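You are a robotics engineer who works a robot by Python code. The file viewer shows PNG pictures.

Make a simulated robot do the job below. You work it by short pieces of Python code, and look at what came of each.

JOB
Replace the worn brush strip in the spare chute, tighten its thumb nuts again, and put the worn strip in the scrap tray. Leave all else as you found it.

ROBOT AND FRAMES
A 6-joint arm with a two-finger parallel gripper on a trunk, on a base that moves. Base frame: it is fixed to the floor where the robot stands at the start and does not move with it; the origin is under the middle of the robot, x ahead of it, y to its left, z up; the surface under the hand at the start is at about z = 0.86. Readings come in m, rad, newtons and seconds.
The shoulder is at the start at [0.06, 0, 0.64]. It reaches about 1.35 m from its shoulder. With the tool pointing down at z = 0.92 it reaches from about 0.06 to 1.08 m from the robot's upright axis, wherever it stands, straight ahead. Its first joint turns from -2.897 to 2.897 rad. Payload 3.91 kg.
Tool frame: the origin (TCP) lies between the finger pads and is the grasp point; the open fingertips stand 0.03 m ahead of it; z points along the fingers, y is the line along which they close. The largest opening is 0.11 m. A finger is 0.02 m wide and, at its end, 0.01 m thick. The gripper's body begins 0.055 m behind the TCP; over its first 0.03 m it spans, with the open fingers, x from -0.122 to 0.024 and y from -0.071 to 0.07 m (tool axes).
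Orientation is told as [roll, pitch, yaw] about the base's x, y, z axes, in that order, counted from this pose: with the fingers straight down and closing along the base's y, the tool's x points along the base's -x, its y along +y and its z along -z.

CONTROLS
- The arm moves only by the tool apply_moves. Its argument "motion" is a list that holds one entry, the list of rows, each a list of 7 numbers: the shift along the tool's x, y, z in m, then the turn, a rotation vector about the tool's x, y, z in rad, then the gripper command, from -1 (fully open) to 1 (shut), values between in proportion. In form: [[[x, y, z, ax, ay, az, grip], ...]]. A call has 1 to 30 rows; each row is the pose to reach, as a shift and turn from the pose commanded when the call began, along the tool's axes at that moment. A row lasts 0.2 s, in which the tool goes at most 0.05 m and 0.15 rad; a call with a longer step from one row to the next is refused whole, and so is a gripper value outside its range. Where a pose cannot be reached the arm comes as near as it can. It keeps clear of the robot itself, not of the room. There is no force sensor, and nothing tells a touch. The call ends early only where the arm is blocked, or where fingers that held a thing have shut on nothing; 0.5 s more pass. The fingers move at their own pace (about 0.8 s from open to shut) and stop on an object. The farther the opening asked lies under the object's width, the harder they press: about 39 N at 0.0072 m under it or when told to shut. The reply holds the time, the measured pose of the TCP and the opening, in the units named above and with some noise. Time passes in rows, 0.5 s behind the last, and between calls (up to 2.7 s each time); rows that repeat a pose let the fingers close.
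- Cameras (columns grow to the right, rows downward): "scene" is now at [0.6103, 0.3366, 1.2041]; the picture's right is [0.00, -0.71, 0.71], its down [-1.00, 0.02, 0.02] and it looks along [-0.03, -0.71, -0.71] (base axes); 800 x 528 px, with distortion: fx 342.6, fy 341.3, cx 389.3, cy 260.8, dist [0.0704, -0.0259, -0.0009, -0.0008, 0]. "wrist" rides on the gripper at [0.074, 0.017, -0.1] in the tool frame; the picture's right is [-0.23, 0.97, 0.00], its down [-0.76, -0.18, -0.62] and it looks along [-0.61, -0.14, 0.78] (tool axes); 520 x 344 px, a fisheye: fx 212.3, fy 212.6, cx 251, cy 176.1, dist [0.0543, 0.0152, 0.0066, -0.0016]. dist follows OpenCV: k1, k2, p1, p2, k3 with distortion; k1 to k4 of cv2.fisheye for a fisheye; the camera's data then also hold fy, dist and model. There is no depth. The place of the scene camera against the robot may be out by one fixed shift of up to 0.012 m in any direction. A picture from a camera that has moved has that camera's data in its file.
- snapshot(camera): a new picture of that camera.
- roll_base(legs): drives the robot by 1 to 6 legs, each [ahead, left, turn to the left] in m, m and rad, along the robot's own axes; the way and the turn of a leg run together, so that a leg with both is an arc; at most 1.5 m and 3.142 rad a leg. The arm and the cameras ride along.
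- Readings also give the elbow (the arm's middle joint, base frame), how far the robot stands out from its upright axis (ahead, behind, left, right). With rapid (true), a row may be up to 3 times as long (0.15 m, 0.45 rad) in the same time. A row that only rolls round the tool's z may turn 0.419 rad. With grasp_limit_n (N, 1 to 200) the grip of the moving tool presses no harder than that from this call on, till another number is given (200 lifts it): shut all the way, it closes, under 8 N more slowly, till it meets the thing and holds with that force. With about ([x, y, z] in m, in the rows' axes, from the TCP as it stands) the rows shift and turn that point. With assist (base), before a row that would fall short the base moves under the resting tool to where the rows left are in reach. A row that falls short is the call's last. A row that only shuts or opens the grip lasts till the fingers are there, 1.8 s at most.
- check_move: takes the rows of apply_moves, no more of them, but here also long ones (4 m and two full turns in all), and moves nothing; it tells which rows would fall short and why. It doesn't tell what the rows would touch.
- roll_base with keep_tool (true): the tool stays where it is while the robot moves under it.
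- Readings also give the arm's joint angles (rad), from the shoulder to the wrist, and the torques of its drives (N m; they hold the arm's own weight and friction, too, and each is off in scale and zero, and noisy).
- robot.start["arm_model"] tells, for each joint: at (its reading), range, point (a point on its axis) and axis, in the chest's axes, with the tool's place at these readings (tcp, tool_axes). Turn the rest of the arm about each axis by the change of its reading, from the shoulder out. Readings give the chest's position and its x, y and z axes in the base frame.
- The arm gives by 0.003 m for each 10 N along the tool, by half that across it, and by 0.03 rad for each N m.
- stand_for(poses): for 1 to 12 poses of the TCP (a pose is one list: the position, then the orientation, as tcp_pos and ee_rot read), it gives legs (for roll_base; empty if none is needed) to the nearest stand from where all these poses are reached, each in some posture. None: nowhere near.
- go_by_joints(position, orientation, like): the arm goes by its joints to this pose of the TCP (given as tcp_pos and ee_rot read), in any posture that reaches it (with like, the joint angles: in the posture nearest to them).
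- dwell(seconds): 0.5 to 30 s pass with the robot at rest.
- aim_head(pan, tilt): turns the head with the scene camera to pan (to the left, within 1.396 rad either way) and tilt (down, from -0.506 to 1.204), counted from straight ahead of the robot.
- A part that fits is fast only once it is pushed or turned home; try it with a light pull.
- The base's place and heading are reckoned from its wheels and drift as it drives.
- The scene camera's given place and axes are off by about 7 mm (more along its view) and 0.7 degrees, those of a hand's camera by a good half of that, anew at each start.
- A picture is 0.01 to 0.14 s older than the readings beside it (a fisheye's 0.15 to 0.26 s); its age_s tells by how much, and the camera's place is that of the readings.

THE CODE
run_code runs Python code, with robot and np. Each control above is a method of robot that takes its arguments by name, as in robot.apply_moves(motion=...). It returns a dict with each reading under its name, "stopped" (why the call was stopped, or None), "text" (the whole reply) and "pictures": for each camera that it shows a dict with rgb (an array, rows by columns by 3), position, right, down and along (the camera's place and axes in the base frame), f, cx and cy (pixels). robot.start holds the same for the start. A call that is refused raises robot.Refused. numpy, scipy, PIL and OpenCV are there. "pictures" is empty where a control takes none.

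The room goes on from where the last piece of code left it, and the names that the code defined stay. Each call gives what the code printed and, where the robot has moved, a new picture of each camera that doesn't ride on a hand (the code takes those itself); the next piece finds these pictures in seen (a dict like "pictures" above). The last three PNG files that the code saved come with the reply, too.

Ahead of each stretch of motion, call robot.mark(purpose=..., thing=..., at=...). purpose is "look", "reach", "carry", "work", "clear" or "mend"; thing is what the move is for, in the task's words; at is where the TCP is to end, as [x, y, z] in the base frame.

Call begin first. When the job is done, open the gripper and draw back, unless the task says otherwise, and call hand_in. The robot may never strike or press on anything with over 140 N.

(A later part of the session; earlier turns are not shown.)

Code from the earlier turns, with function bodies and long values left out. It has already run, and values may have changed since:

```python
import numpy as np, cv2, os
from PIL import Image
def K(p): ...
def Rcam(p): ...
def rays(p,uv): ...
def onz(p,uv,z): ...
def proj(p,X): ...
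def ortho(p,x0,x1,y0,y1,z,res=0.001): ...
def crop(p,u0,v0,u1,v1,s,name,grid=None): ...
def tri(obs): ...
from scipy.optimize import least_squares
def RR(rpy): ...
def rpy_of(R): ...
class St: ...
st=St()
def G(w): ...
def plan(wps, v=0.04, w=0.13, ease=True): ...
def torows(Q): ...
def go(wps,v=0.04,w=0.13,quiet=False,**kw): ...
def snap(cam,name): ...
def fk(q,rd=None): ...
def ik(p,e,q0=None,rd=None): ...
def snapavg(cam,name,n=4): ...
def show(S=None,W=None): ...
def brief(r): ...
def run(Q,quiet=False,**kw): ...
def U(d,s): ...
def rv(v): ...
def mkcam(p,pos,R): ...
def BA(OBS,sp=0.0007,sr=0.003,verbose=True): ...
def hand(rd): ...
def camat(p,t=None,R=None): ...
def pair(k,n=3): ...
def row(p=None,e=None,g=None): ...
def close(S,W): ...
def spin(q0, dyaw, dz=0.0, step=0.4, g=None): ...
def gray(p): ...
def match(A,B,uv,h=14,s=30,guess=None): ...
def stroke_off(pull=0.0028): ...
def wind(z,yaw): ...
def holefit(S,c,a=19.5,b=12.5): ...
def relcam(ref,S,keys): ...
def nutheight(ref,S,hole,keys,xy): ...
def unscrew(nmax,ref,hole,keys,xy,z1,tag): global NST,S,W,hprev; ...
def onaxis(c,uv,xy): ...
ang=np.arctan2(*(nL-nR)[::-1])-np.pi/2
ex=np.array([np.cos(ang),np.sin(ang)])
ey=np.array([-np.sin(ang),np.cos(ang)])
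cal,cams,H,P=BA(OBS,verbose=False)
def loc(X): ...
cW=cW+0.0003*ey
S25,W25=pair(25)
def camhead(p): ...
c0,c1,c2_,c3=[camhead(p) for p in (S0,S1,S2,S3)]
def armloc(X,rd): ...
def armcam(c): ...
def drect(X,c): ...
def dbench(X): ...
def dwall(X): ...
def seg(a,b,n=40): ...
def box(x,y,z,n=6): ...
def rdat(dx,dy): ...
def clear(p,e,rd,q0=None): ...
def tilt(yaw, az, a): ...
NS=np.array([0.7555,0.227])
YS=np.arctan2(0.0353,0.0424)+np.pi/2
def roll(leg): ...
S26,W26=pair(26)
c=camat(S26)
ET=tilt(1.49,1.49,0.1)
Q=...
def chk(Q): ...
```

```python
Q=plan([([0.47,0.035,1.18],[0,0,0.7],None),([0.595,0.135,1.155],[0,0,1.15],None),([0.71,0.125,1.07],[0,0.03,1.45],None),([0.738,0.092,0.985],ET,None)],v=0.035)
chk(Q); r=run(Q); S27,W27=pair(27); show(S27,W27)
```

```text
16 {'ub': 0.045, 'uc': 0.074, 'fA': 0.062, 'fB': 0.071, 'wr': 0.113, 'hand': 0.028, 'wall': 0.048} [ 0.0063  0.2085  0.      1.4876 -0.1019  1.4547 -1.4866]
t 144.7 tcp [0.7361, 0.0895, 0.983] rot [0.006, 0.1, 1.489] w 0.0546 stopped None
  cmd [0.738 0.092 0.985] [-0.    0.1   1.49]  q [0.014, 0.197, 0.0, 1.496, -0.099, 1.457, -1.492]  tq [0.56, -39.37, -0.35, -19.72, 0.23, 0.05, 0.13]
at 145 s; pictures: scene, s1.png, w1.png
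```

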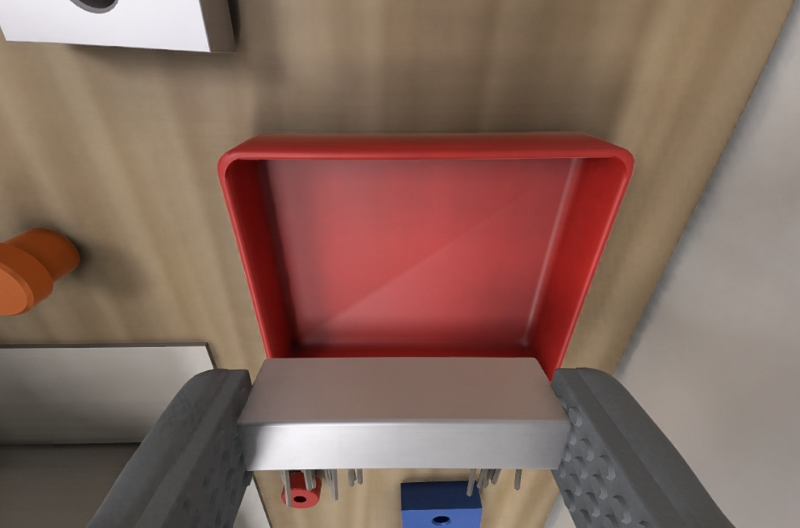

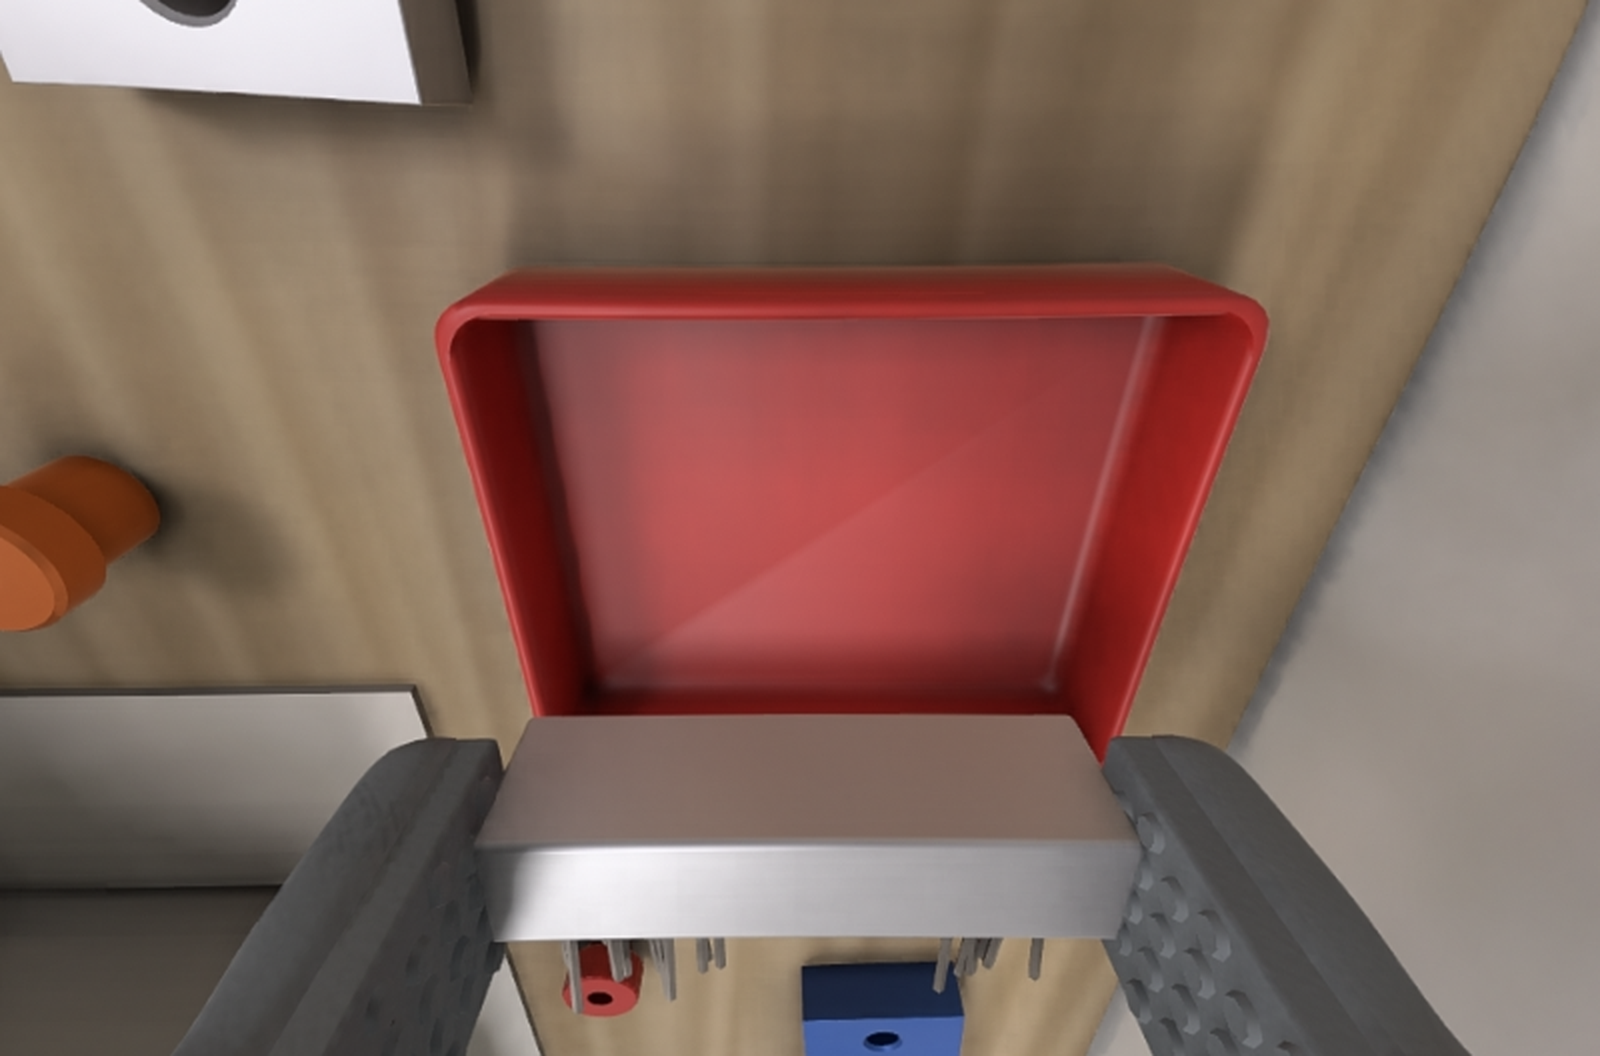

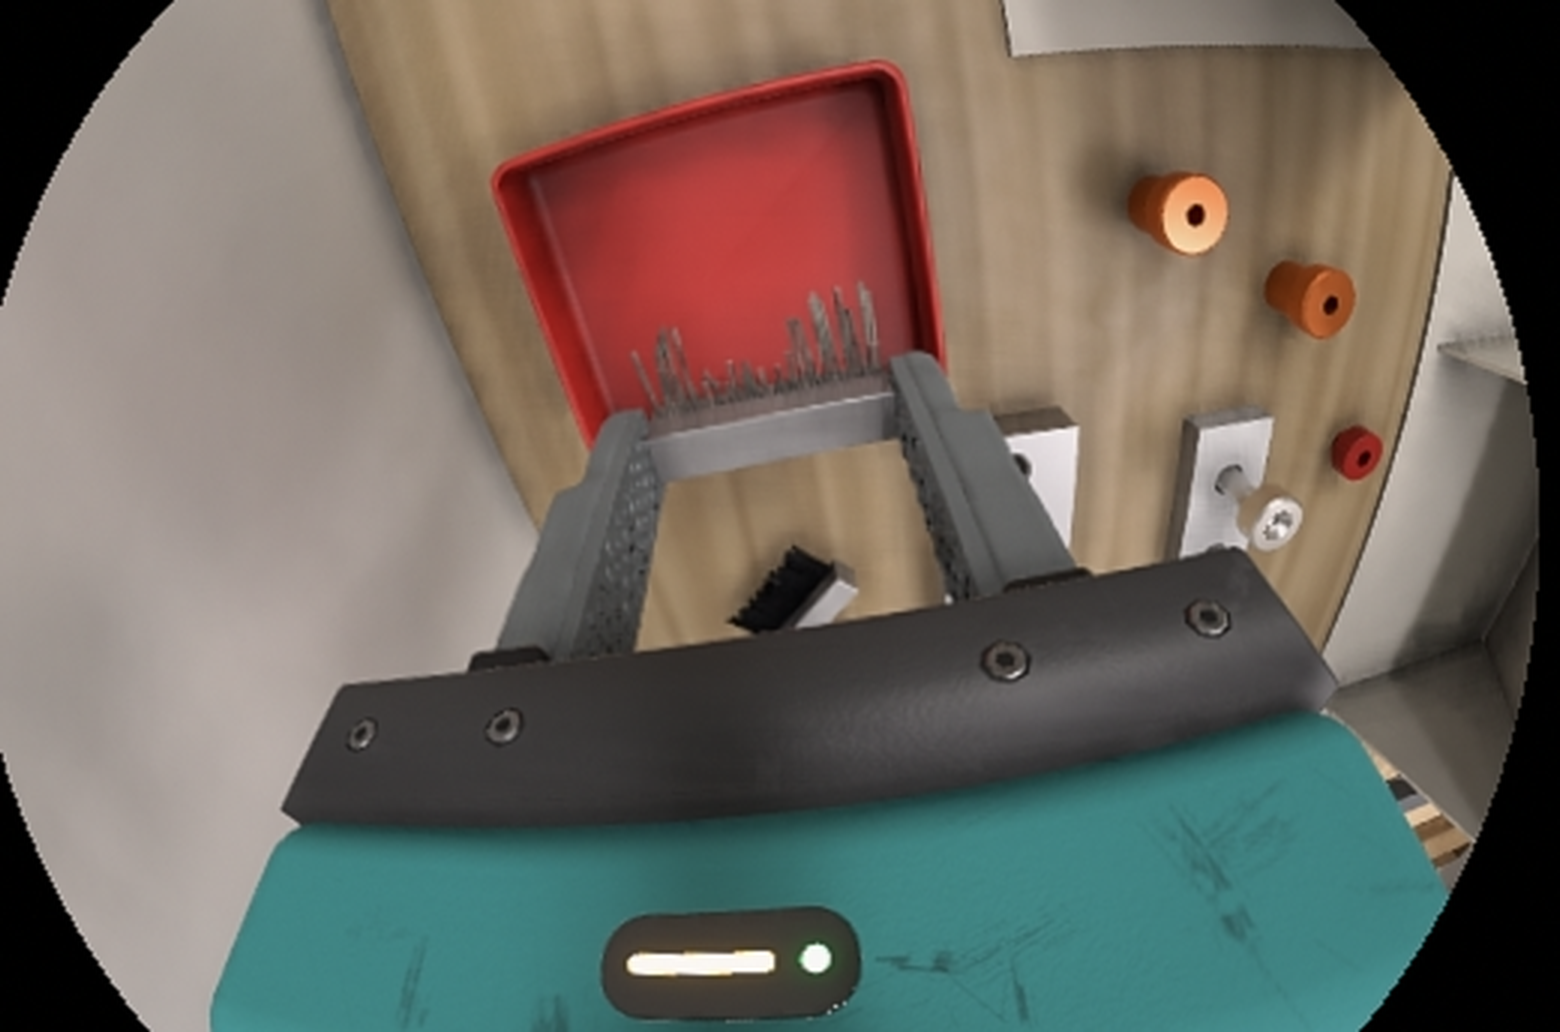

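```python
cs,cw=camat(S27),camat(W27)
print('card base corner',tri([(cs,(206,346)),(cw,(337,18.5))]))
print('rim',onz(cs,[(222,155),(631,153)],0.885),onz(cw,[(165,57),(299,21)],0.885))
print('floor',onz(cs,[(297,346),(528,345)],0.861),onz(cw,[(177,60)],0.861), tri([(cs,(526,342)),(cw,(177.5,61))]))
```

```text
card base corner (array([0.6301, 0.0191, 0.8595]), [0.0002, 0.0002])
rim [[0.6838 0.1227 0.885 ]
 [0.8113 0.1125 0.885 ]] [[0.8006 0.0063 0.885 ]
 [0.6748 0.0155 0.885 ]]
floor [[0.6782 0.0158 0.861 ]
 [0.8016 0.0064 0.861 ]] [[0.799  0.0117 0.861 ]] (array([0.7978, 0.0133, 0.8655]), [0.0004, 0.0004])
at 145 s; pictures: none, as the robot has not moved
```

```python
TR=np.array([0.7455,0.085])
Q=plan([([0.744,0.087,0.95],None,None),([*TR,0.915],None,None)],v=0.02)
q=Q[-1].copy(); T=[]
for z in (0.909,0.9055,0.9035): q[2]=z; T.append(q.copy())
Q=np.vstack([Q,T]); chk(Q); r=run(Q)
r=run([row(g=G(0.068))]); S28,W28=pair(28)
robot.mark(purpose='reach',thing='new brush strip',at=[*NS,0.897])
cN=NS+[0.002,0.0]
Q=plan([([0.7455,0.088,0.935],None,None),([0.75,0.13,0.962],[0,0.06,1.75],G(0.072)),([*cN,0.94],[0,0,YS],None)],v=0.03)
chk(Q); r=run(Q); S29,W29=pair(29); Image.fromarray(S28['rgb']).save('a.png'); show(S29,W29)
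```

```text
8 {'ub': 0.036, 'uc': 0.066, 'fA': 0.034, 'fB': 0.035, 'wr': 0.114, 'hand': 0.092, 'wall': 0.04} [ 0.0168  0.2308  0.      1.6046 -0.1048  1.3123 -1.4821]
t 146.7 tcp [0.7446, 0.081, 0.9023] rot [0.006, 0.1, 1.487] w 0.0546 stopped None
  cmd [0.7455 0.085  0.9035] [-0.    0.1   1.49]  q [0.024, 0.225, 0.0, 1.607, -0.101, 1.316, -1.489]  tq [0.46, -41.24, -0.01, -20.05, 0.25, 0.01, 0.16]
t 147.8 tcp [0.7446, 0.0815, 0.9002] rot [0.006, 0.1, 1.487] w 0.0679 stopped None
  cmd [0.7455 0.085  0.9035] [-0.    0.1   1.49]  q [0.024, 0.227, 0.0, 1.609, -0.101, 1.316, -1.489]  tq [0.47, -42.36, 0.21, -19.13, 0.12, 0.11, 0.04]
9 {'ub': 0.033, 'uc': 0.062, 'fA': 0.038, 'fB': 0.039, 'wr': 0.12, 'hand': 0.104, 'wall': 0.034} [-0.1489  0.2522  0.      1.507  -0.0018  1.3811 -2.1184]
t 150.2 tcp [0.7581, 0.2249, 0.9382] rot [0.0, -0.004, 2.259] w 0.0708 stopped None
  cmd [0.7575 0.227  0.94  ] [0.     0.     2.2651]  q [-0.143, 0.246, 0.0, 1.511, 0.002, 1.384, -2.121]  tq [-0.53, -42.15, -0.38, -19.92, 0.34, 0.15, 0.15]
at 150 s; pictures: scene, a.png, s1.png, w1.png
```

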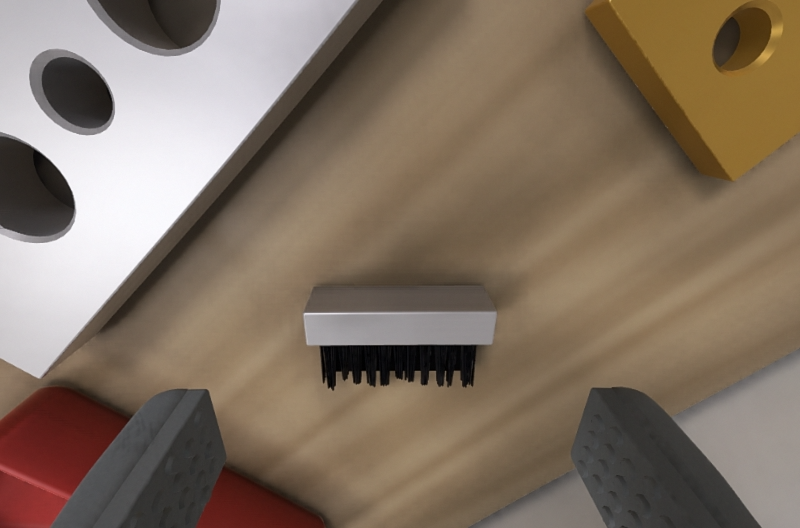

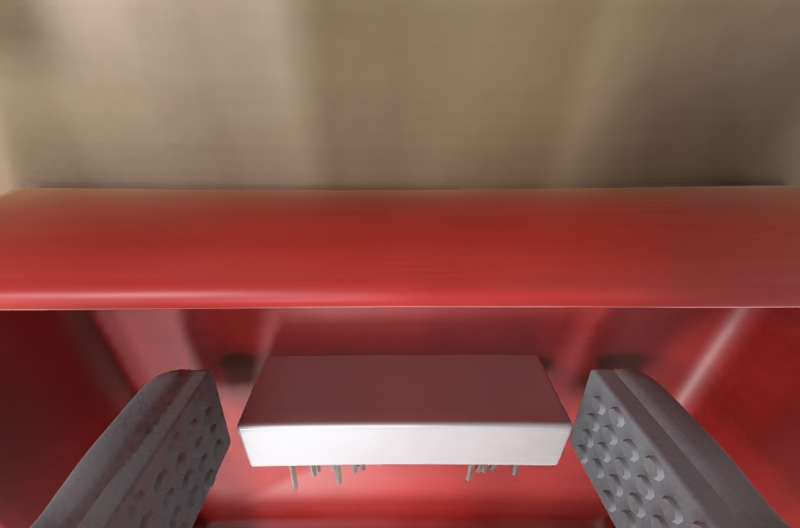

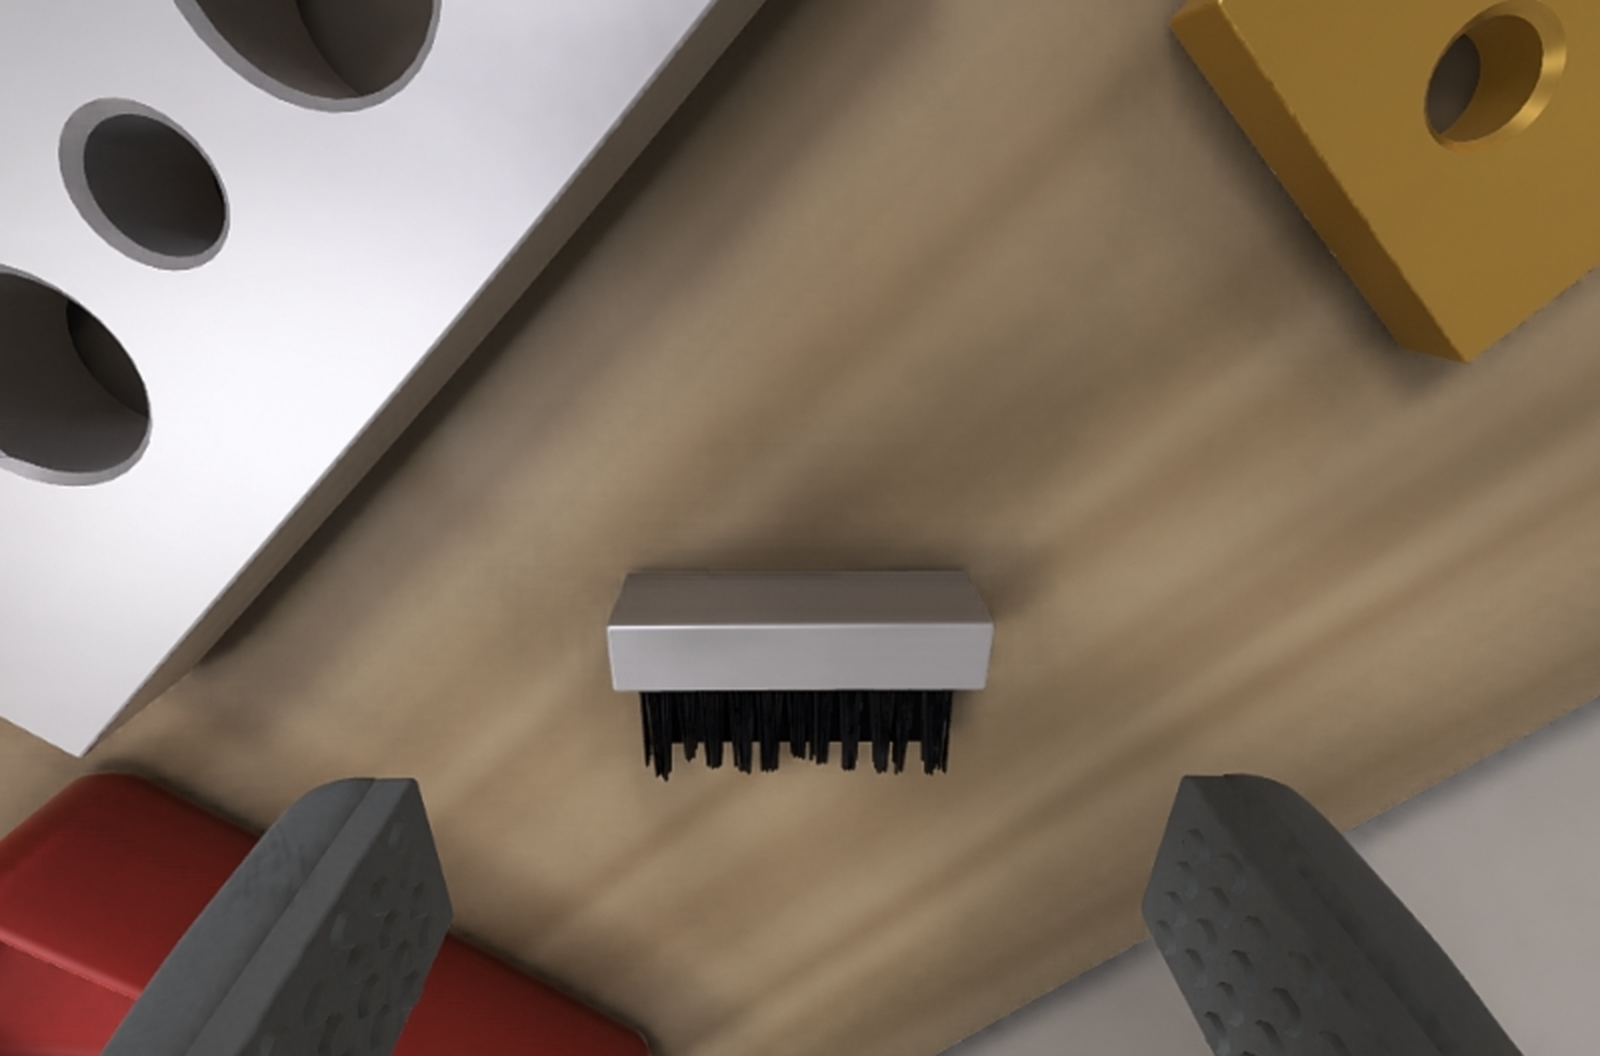

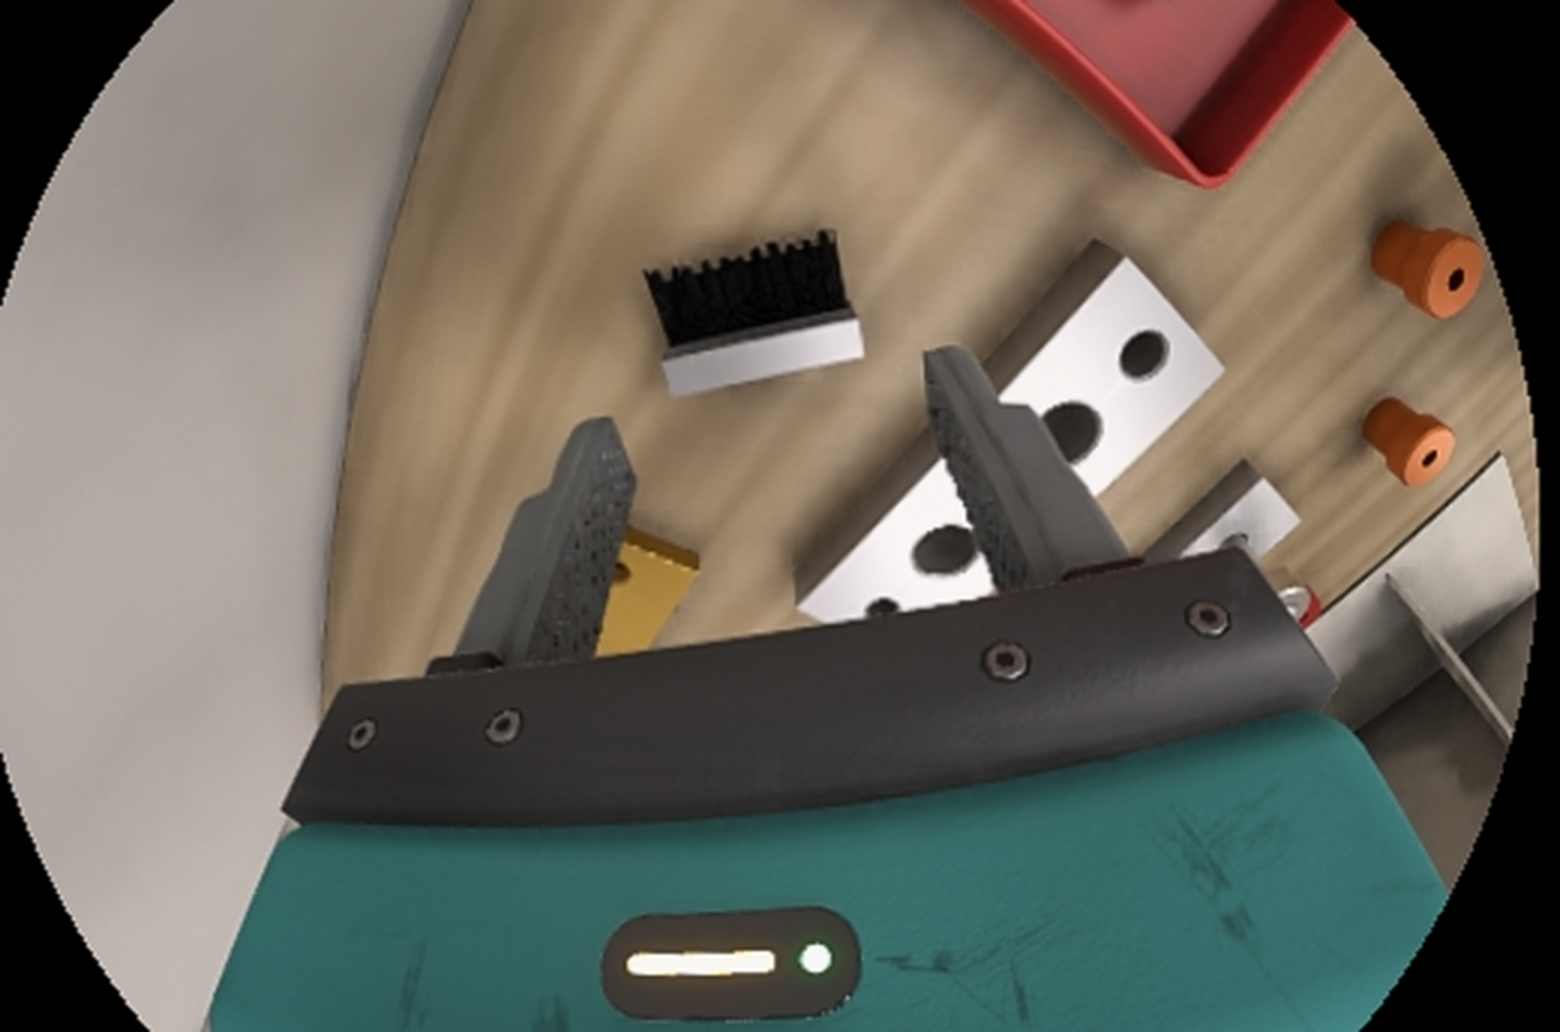

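```python
cs,cw=camat(S29),camat(W29); t,R=hand(st.last)
so=U(dict(a=(608,627),b=(994,623),c=(985,689),d=(614,691)),2); wo=U(dict(a=(864,357),b=(671,398),c=(663,361),d=(859,318)),3)
X=np.array([tri([(cs,so[k]),(cw,wo[k])])[0] for k in 'abcd']); print((X-t)@R, X.mean(0), X.mean(0)-t)
X2=onz(cs,[so[k] for k in 'abcd'],X[:,2].mean()); print((X2-t)@R)
# worn strip as it was held
cs,cw=camat(S25),camat(W25); t5,R5=hand(S25['rd'])
so5=U(dict(a=(373,821),b=(1055,813),c=(1034,909),d=(401,915)),2); wo5=U(dict(a=(897,438),b=(657,481),c=(648,440),d=(893,393)),3)
X5=np.array([tri([(cs,so5[k]),(cw,wo5[k])])[0] for k in 'abcd']); print((X5-t5)@R5)
```

```text
[[-0.0044  0.0258  0.0622]
 [-0.0048 -0.0291  0.0622]
 [ 0.0067 -0.0285  0.0621]
 [ 0.0071  0.0262  0.0625]] [0.7597 0.2251 0.876 ] [ 0.0016  0.0002 -0.0622]
[[-0.0044  0.0258  0.0623]
 [-0.0048 -0.0285  0.0623]
 [ 0.0068 -0.0287  0.0622]
 [ 0.0069  0.0261  0.0622]]
[[-0.0063  0.0271  0.0211]
 [-0.0056 -0.028   0.0216]
 [ 0.0053 -0.0271  0.0214]
 [ 0.005   0.0275  0.0214]]
at 150 s; pictures: none, as the robot has not moved
```

```python
tgt=st.p+R@np.array([0.0014,-0.0013,0.0406]); print(tgt)
Q=plan([([*tgt[:2],0.92],[0,0,YS+0.008],None),(tgt,None,None)],v=0.012); chk(Q); r=run(Q)
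r=run([row(g=1.0)]); S30,W30=pair(30); show(S30,W30)
```

```text
[0.7593 0.2269 0.8994]
5 {'ub': 0.029, 'uc': 0.059, 'fA': 0.031, 'fB': 0.125, 'wr': 0.205, 'hand': 0.19, 'wall': 0.032} [-0.1475  0.2645  0.      1.5647 -0.0012  1.3109 -2.1279]
t 151.6 tcp [0.7583, 0.2239, 0.8998] rot [0.001, -0.005, 2.27] w 0.0708 stopped None
  cmd [0.7593 0.2269 0.8994] [0.     0.     2.2731]  q [-0.143, 0.258, 0.0, 1.567, 0.002, 1.316, -2.129]  tq [0.68, -42.72, -0.61, -19.74, 0.46, 0.09, -0.02]
t 152.7 tcp [0.7582, 0.2239, 0.8995] rot [0.003, -0.005, 2.271] w 0.0549 stopped None
  cmd [0.7593 0.2269 0.8994] [0.     0.     2.2731]  q [-0.143, 0.258, 0.0, 1.567, 0.003, 1.318, -2.131]  tq [0.99, -42.59, 0.42, -19.76, 0.25, 0.22, 0.03]
at 153 s; pictures: scene, s1.png, w1.png
```

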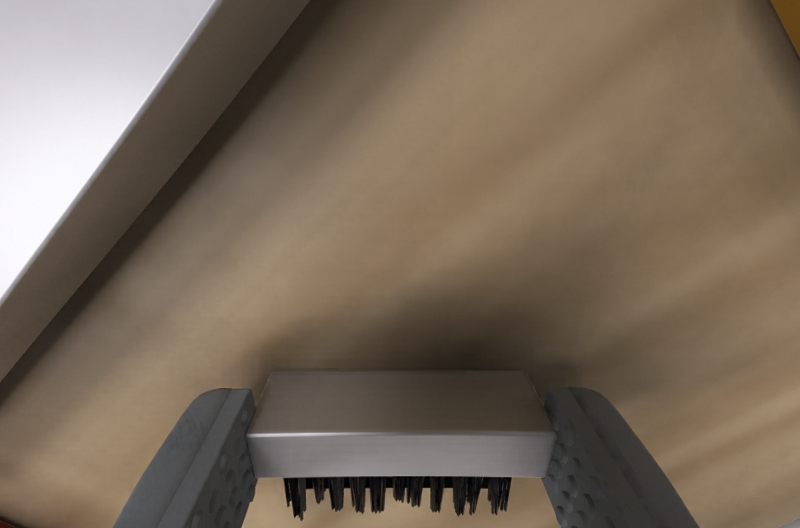

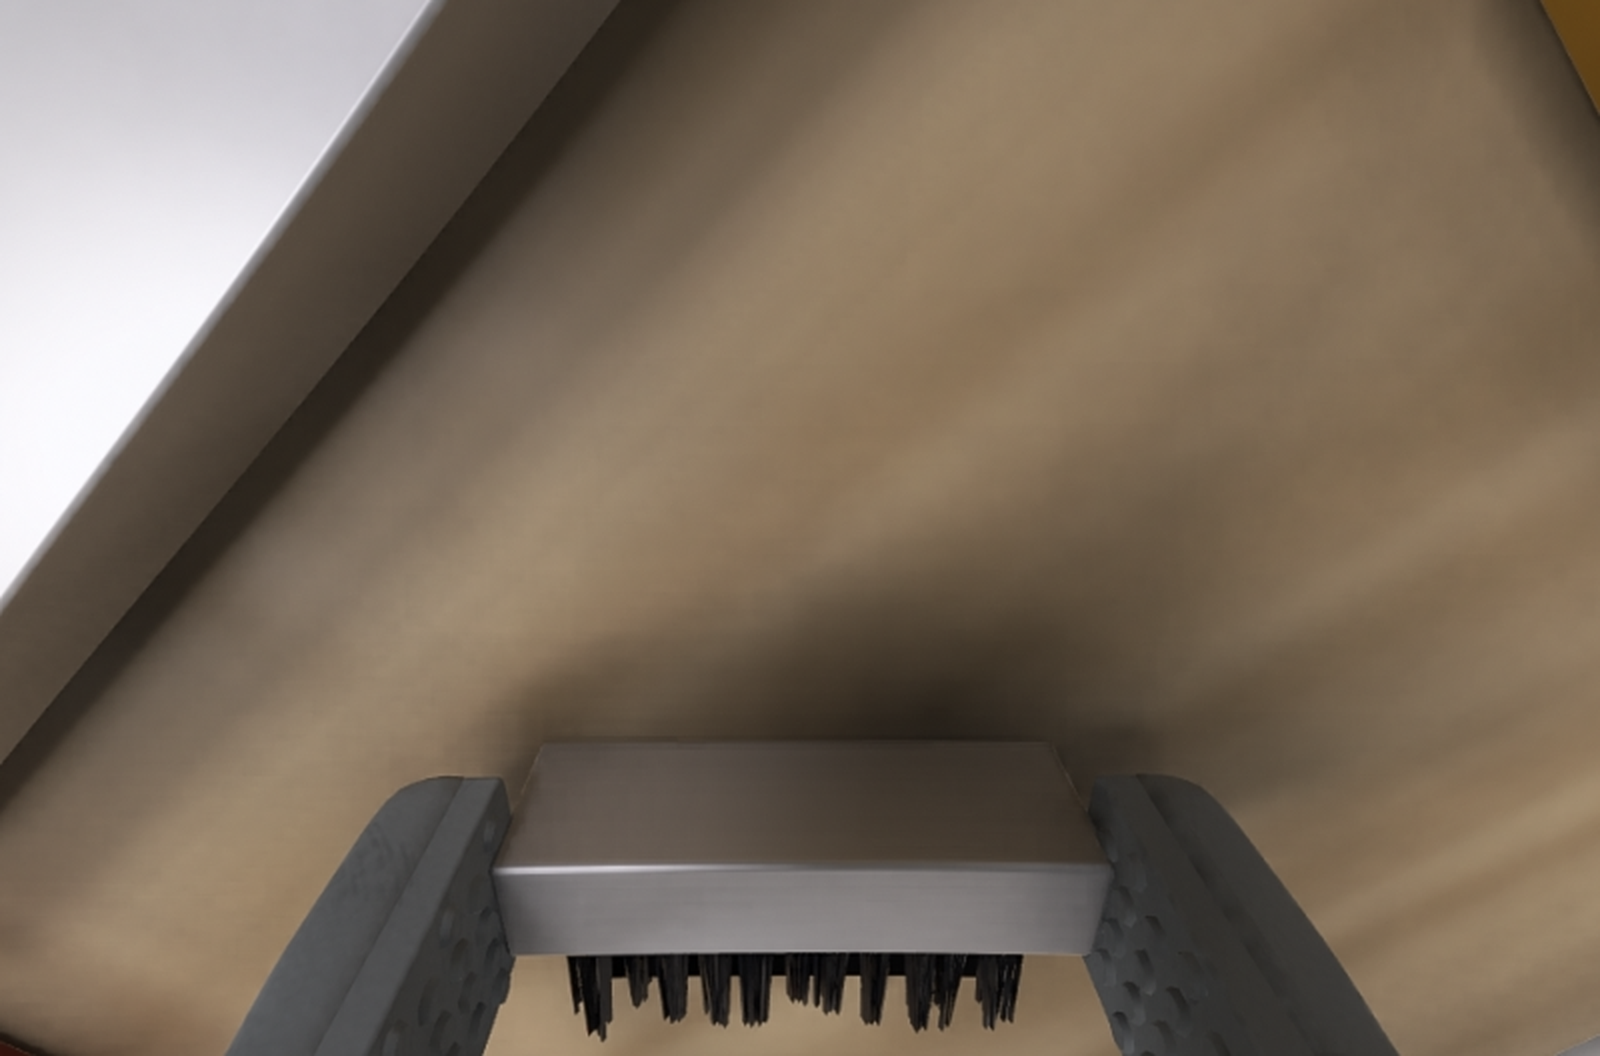

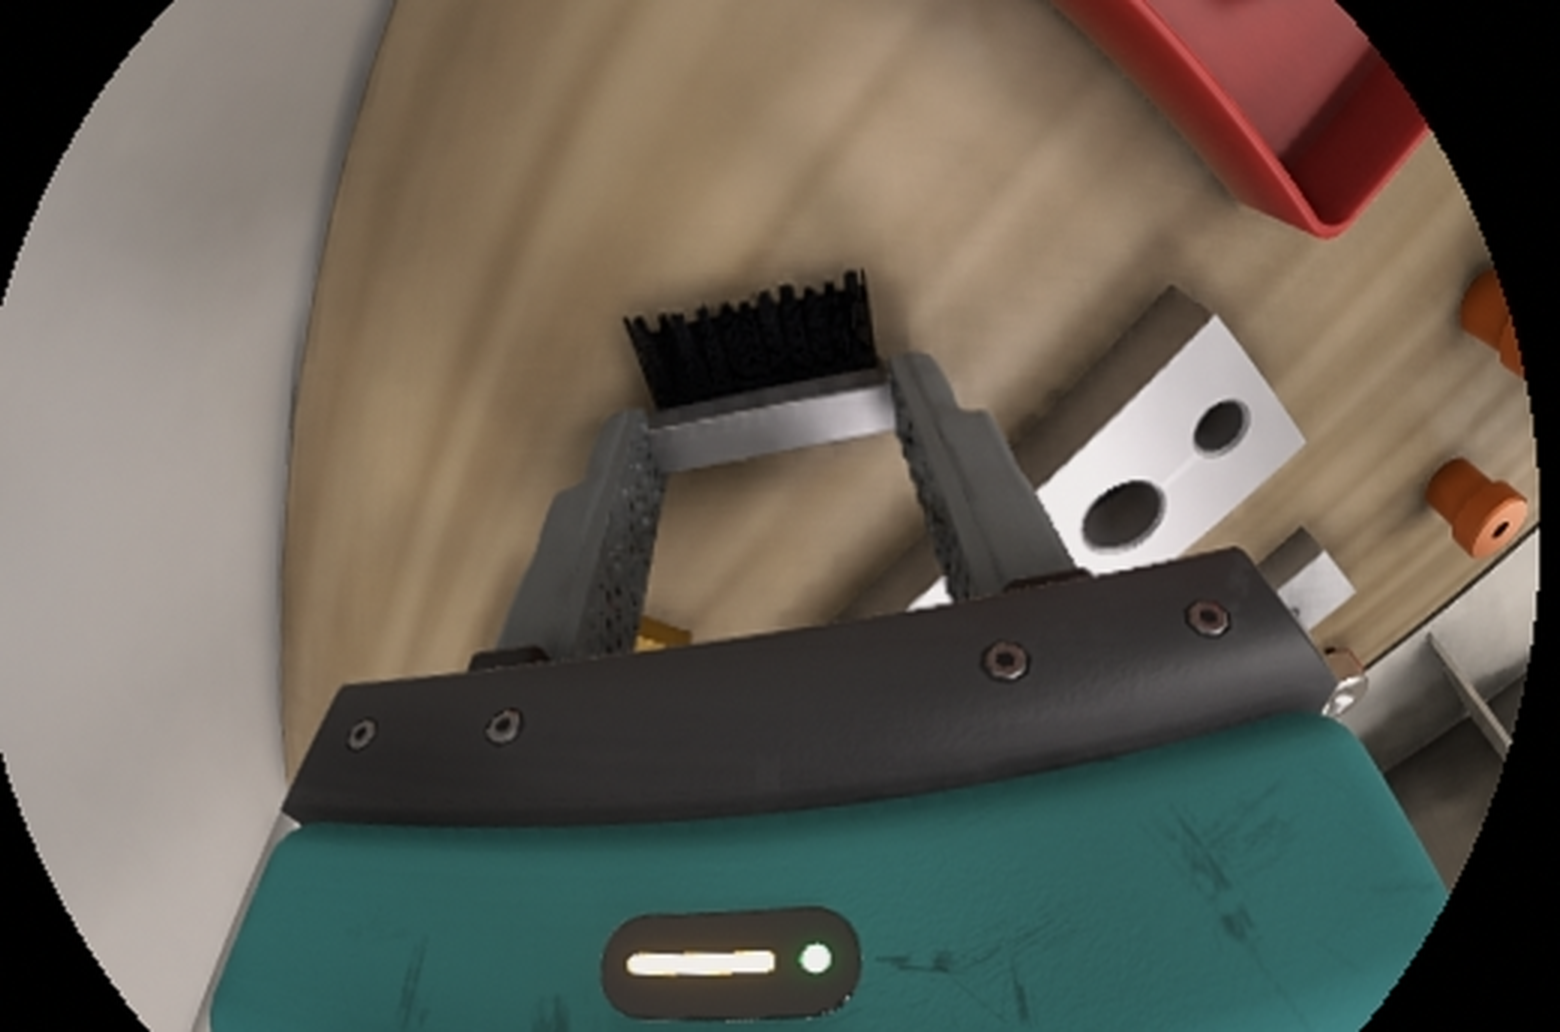

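```python
robot.mark(purpose='carry',thing='new brush strip',at=[*cW,0.964])
cW2=cW+[0.0005,0.0015]
Q=plan([([*st.p[:2],0.935],None,None),([0.715,0.21,1.04],[0,0,1.9],None),([0.58,0.15,1.15],[0,0,1.2],None),([0.46,0.02,1.178],[0,0,0.6],None),([0.365,-0.11,1.10],[0,0,0.05],None),([*cW2,1.025],[0,0,ang],None),([*cW2,0.995],None,None)],v=0.035,w=0.14)
q=Q[-1].copy(); T=[]
for z in (0.986,0.981): q[2]=z; T.append(q.copy())
Q=np.vstack([Q,T]); chk(Q)
r=run(Q); S31,W31=pair(31); show(S31,W31)
```

```text
27 {'ub': 0.031, 'uc': 0.06, 'fA': 0.037, 'fB': 0.128, 'wr': 0.145, 'hand': 0.038, 'wall': 0.032} [ 0.6892 -0.3064  0.      2.0214  0.0003  1.4247 -0.61  ]
t 158.6 tcp [0.3421, -0.1459, 0.9817] rot [0.001, -0.001, -0.081] w 0.0549 stopped None
  cmd [ 0.3451 -0.1438  0.981 ] [ 0.      0.     -0.0817]  q [0.698, -0.307, 0.0, 2.019, 0.003, 1.428, -0.62]  tq [1.42, -6.53, -0.15, -20.46, 0.32, -0.03, 0.14]
at 159 s; pictures: scene, s1.png, w1.png
```

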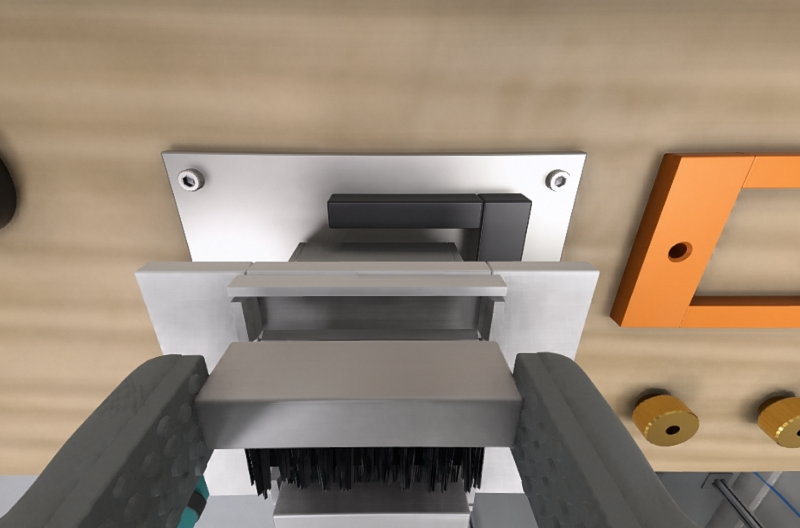

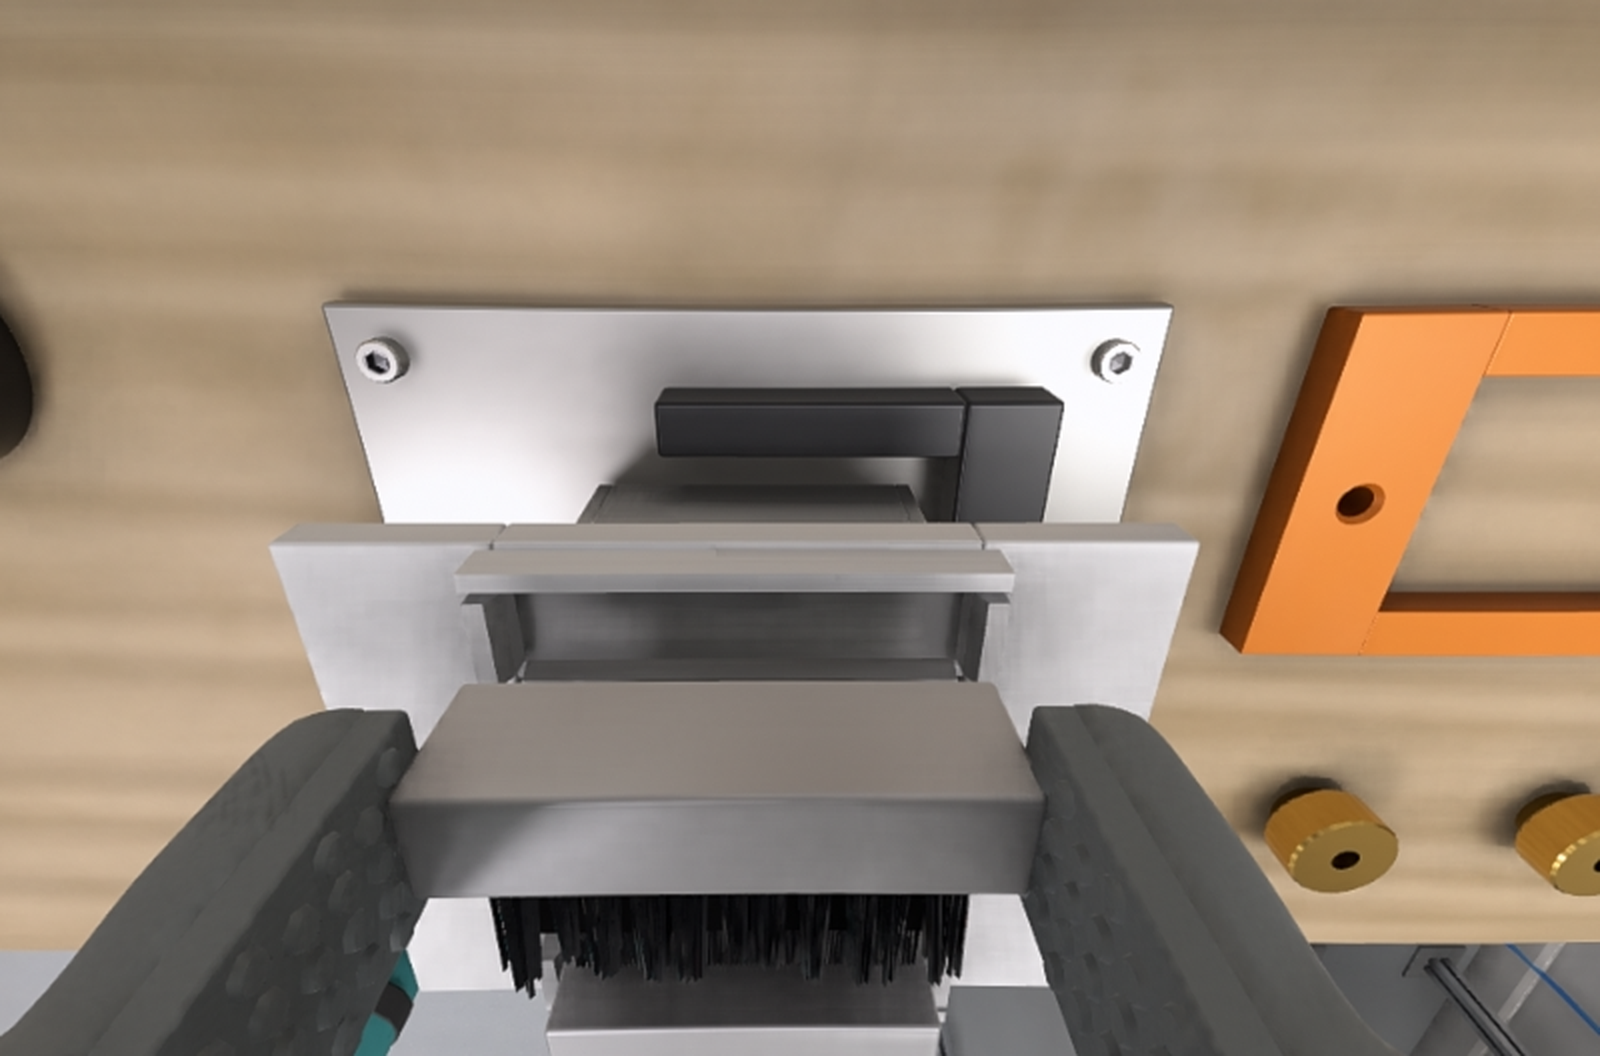

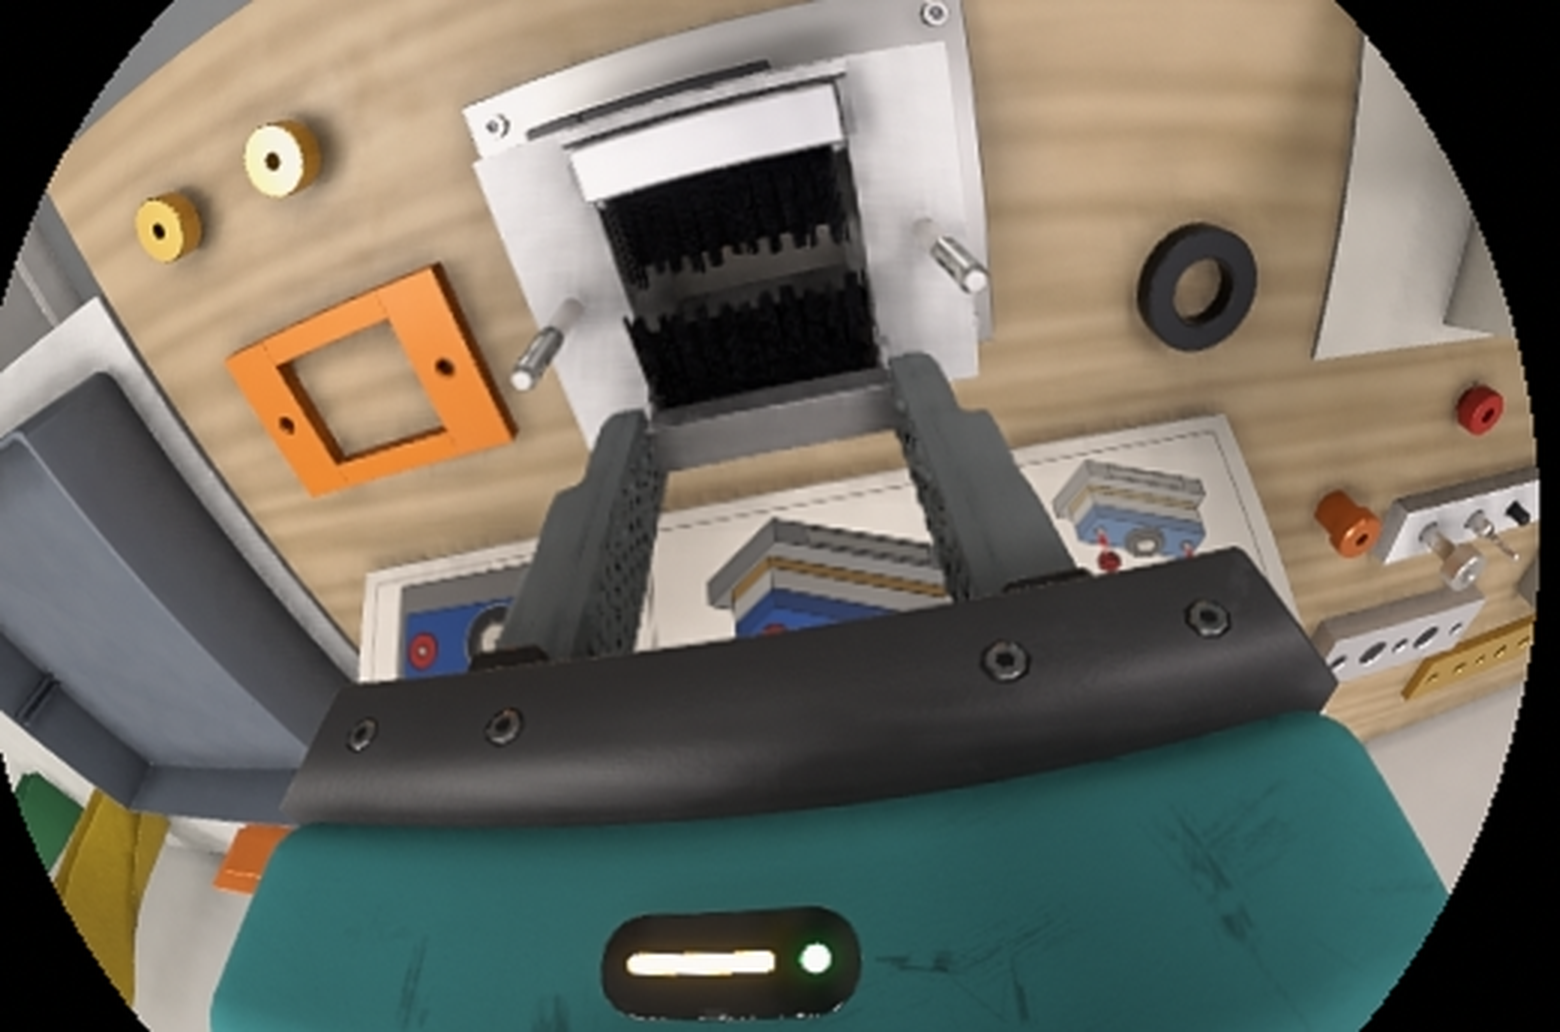

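```python
def pnp(S,W,os_,ow,verbose=True):
    t0,R0_=hand(S['rd'])
    def f(x):
        t=t0+x[:3];R=rv(x[3:])@R0_; o=[x[:3]/0.005,x[3:]/0.004]
        for p,ob in ((S,os_),(W,ow)):
            if ob: o.append((proj(camat(p,t,R),[P[k] for k in ob])-np.array(list(ob.values()))).ravel()/0.5)
        return np.concatenate(o)
    s=least_squares(f,np.zeros(6),loss='soft_l1',x_scale=0.001); t=t0+s.x[:3];R=rv(s.x[3:])@R0_
    if verbose: print('pnp d',s.x,'rms',np.sqrt(np.mean((s.fun[6:]*0.5)**2)).round(2),'t',t,'rpy',rpy_of(R),'t-cmd',t-S['cmd'][0])
    S['fit']=camat(S,t,R); W['fit']=camat(W,t,R); S['hand']=(t,R); return t,R
t5,R5=pnp(S25,W25,U(dict(bFL=(321,316),bFR=(1177,319),sFL=(375,370),sFR=(1123,372),pFL=(267,564),pFR=(1208,561)),2),U(dict(bNR=(459,105),sNR=(488,122),sNL=(936,8),tL=(977,279),tR=(513,377),pNL=(947,34),pFL=(979,375),gNL=(831,76),gFL=(838,132),gNR=(565,147),gFR=(582,197),c2=(1321,360)),3))
t,R=pnp(S31,W31,U(dict(bFL=(324,306),bFR=(1173,308),sFL=(378,360),sFR=(1119,361),pFL=(271,545),pFR=(1199,542)),2),U(dict(bNR=(463,109),sNR=(494,126),sNL=(935,13),tL=(975,282),tR=(522,381),pNL=(945,42),pFL=(978,375),gNL=(833,83),gFL=(840,138),gNR=(572,152),gFR=(589,202),c2=(1316,359)),3))
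X5=np.array([tri([(S25['fit'],so5[k]),(W25['fit'],wo5[k])])[0] for k in 'abcd']); print(loc(X5),loc(X5).mean(0))
so=U(dict(a=(390,803),b=(1044,798),c=(1026,892),d=(414,898)),2); wo=U(dict(a=(897,428),b=(661,471),c=(652,431),d=(892,385)),3)
X=np.array([tri([(S31['fit'],so[k]),(W31['fit'],wo[k])])[0] for k in 'abcd']); print(loc(X),loc(X).mean(0))
print('bottom edge',loc(onz(S25['fit'],[(226,345),(500,343.5)],X5[:,2].mean()-0.016)),loc(onz(S31['fit'],[(232,342),(496,341)],X[:,2].mean()-0.016)))
print('wall inner top',loc(onz(S31['fit'],[(230,295.5),(505,295)],0.931)))
```

```text
pnp d [ 0.     -0.0006 -0.0018 -0.0019 -0.0029 -0.0006] rms 0.64 t [ 0.3448 -0.1462  0.9787] rpy [-0.0016 -0.     -0.0806] t-cmd [ 0.0003 -0.0009 -0.0013]
pnp d [ 0.0011 -0.0007 -0.001   0.0003  0.0008 -0.0013] rms 0.53 t [ 0.3432 -0.1466  0.9807] rpy [ 0.0012 -0.0002 -0.0823] t-cmd [-0.0018 -0.0028 -0.0003]
[[ 0.0377  0.0277  0.9575]
 [ 0.0372 -0.0274  0.9572]
 [ 0.0262 -0.0266  0.9573]
 [ 0.0265  0.028   0.9573]] [0.0319 0.0004 0.9573]
[[ 0.0352  0.0276  0.9569]
 [ 0.0348 -0.0275  0.9567]
 [ 0.0239 -0.0267  0.957 ]
 [ 0.0241  0.0277  0.9572]] [0.0295 0.0003 0.9569]
bottom edge [[ 0.0374  0.0284  0.9413]
 [ 0.0372 -0.0271  0.9413]] [[ 0.0347  0.0279  0.9409]
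 [ 0.0344 -0.0276  0.9409]]
wall inner top [[ 0.04    0.0314  0.931 ]
 [ 0.0398 -0.0319  0.931 ]]
at 159 s; pictures: none, as the robot has not moved
```

```python
strip_in_hand=R.T@(X.mean(0)-t); print(strip_in_hand)
xy=st.p[:2]+0.0023*ex-0.0002*ey
r=run([row(p=[*xy,0.978]),row(p=[*xy,0.9735])])
S32,W32=pair(32)
def track(refS,refW,S,W,ks,kw,s=10):
    t0,R0_=refS['hand']; dt=S['cmd'][0]-refS['cmd'][0]; out=[]
    for ref,p,keys in ((refS,S,ks),(refW,W,kw)):
        o={}; c1=camat(p,t0+dt,R0_)
        for k,uv in keys.items():
            g=uv+proj(c1,P[k])[0]-proj(ref['fit'],P[k])[0]; hh=7 if p is S else 4
            if not(hh+3<g[0]<p['rgb'].shape[1]-hh-3 and hh+3<g[1]<p['rgb'].shape[0]-hh-3): continue
            m,sc=match(ref,p,uv,h=hh,s=s if p is S else 5,guess=g)
            if sc>0.85: o[k]=m
        out.append(o)
    return out
ks=U(dict(bFL=(324,306),bFR=(1173,308),sFL=(378,360),sFR=(1119,361),pFL=(271,545),pFR=(1199,542)),2); kw=U(dict(bNR=(463,109),sNR=(494,126),tL=(975,282),tR=(522,381),pNL=(945,42),pFL=(978,375),gNL=(833,83),gFL=(840,138),gNR=(572,152),gFR=(589,202),c2=(1316,359)),3)
a,b=track(S31,W31,S32,W32,ks,kw); print(list(a),list(b))
t,R=pnp(S32,W32,a,b); print(loc(t+R@strip_in_hand))
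crop(S32,130,250,630,500,3,'a.png',20)
```

```text
[0.0005 0.0002 0.0237]
t 159.7 tcp [0.3447, -0.146, 0.9727] rot [0.001, -0.001, -0.081] w 0.0549 stopped None
  cmd [ 0.3473 -0.1442  0.9735] [ 0.      0.     -0.0817]  q [0.695, -0.302, 0.0, 2.03, 0.003, 1.412, -0.618]  tq [1.18, -8.06, -0.13, -20.18, 0.2, -0.04, 0.12]
['bFL', 'bFR', 'sFL', 'sFR', 'pFL', 'pFR'] ['bNR', 'sNR', 'tR', 'pNL', 'pFL', 'gNL', 'gFL', 'gNR', 'gFR', 'c2']
pnp d [ 0.0012 -0.0014 -0.      0.002   0.0021 -0.0013] rms 0.64 t [ 0.3459 -0.1474  0.9727] rpy [ 0.0028  0.0012 -0.0823] t-cmd [-0.0014 -0.0032 -0.0008]
[[ 0.0322 -0.0003  0.9489]]
at 160 s; pictures: scene, a.png
```

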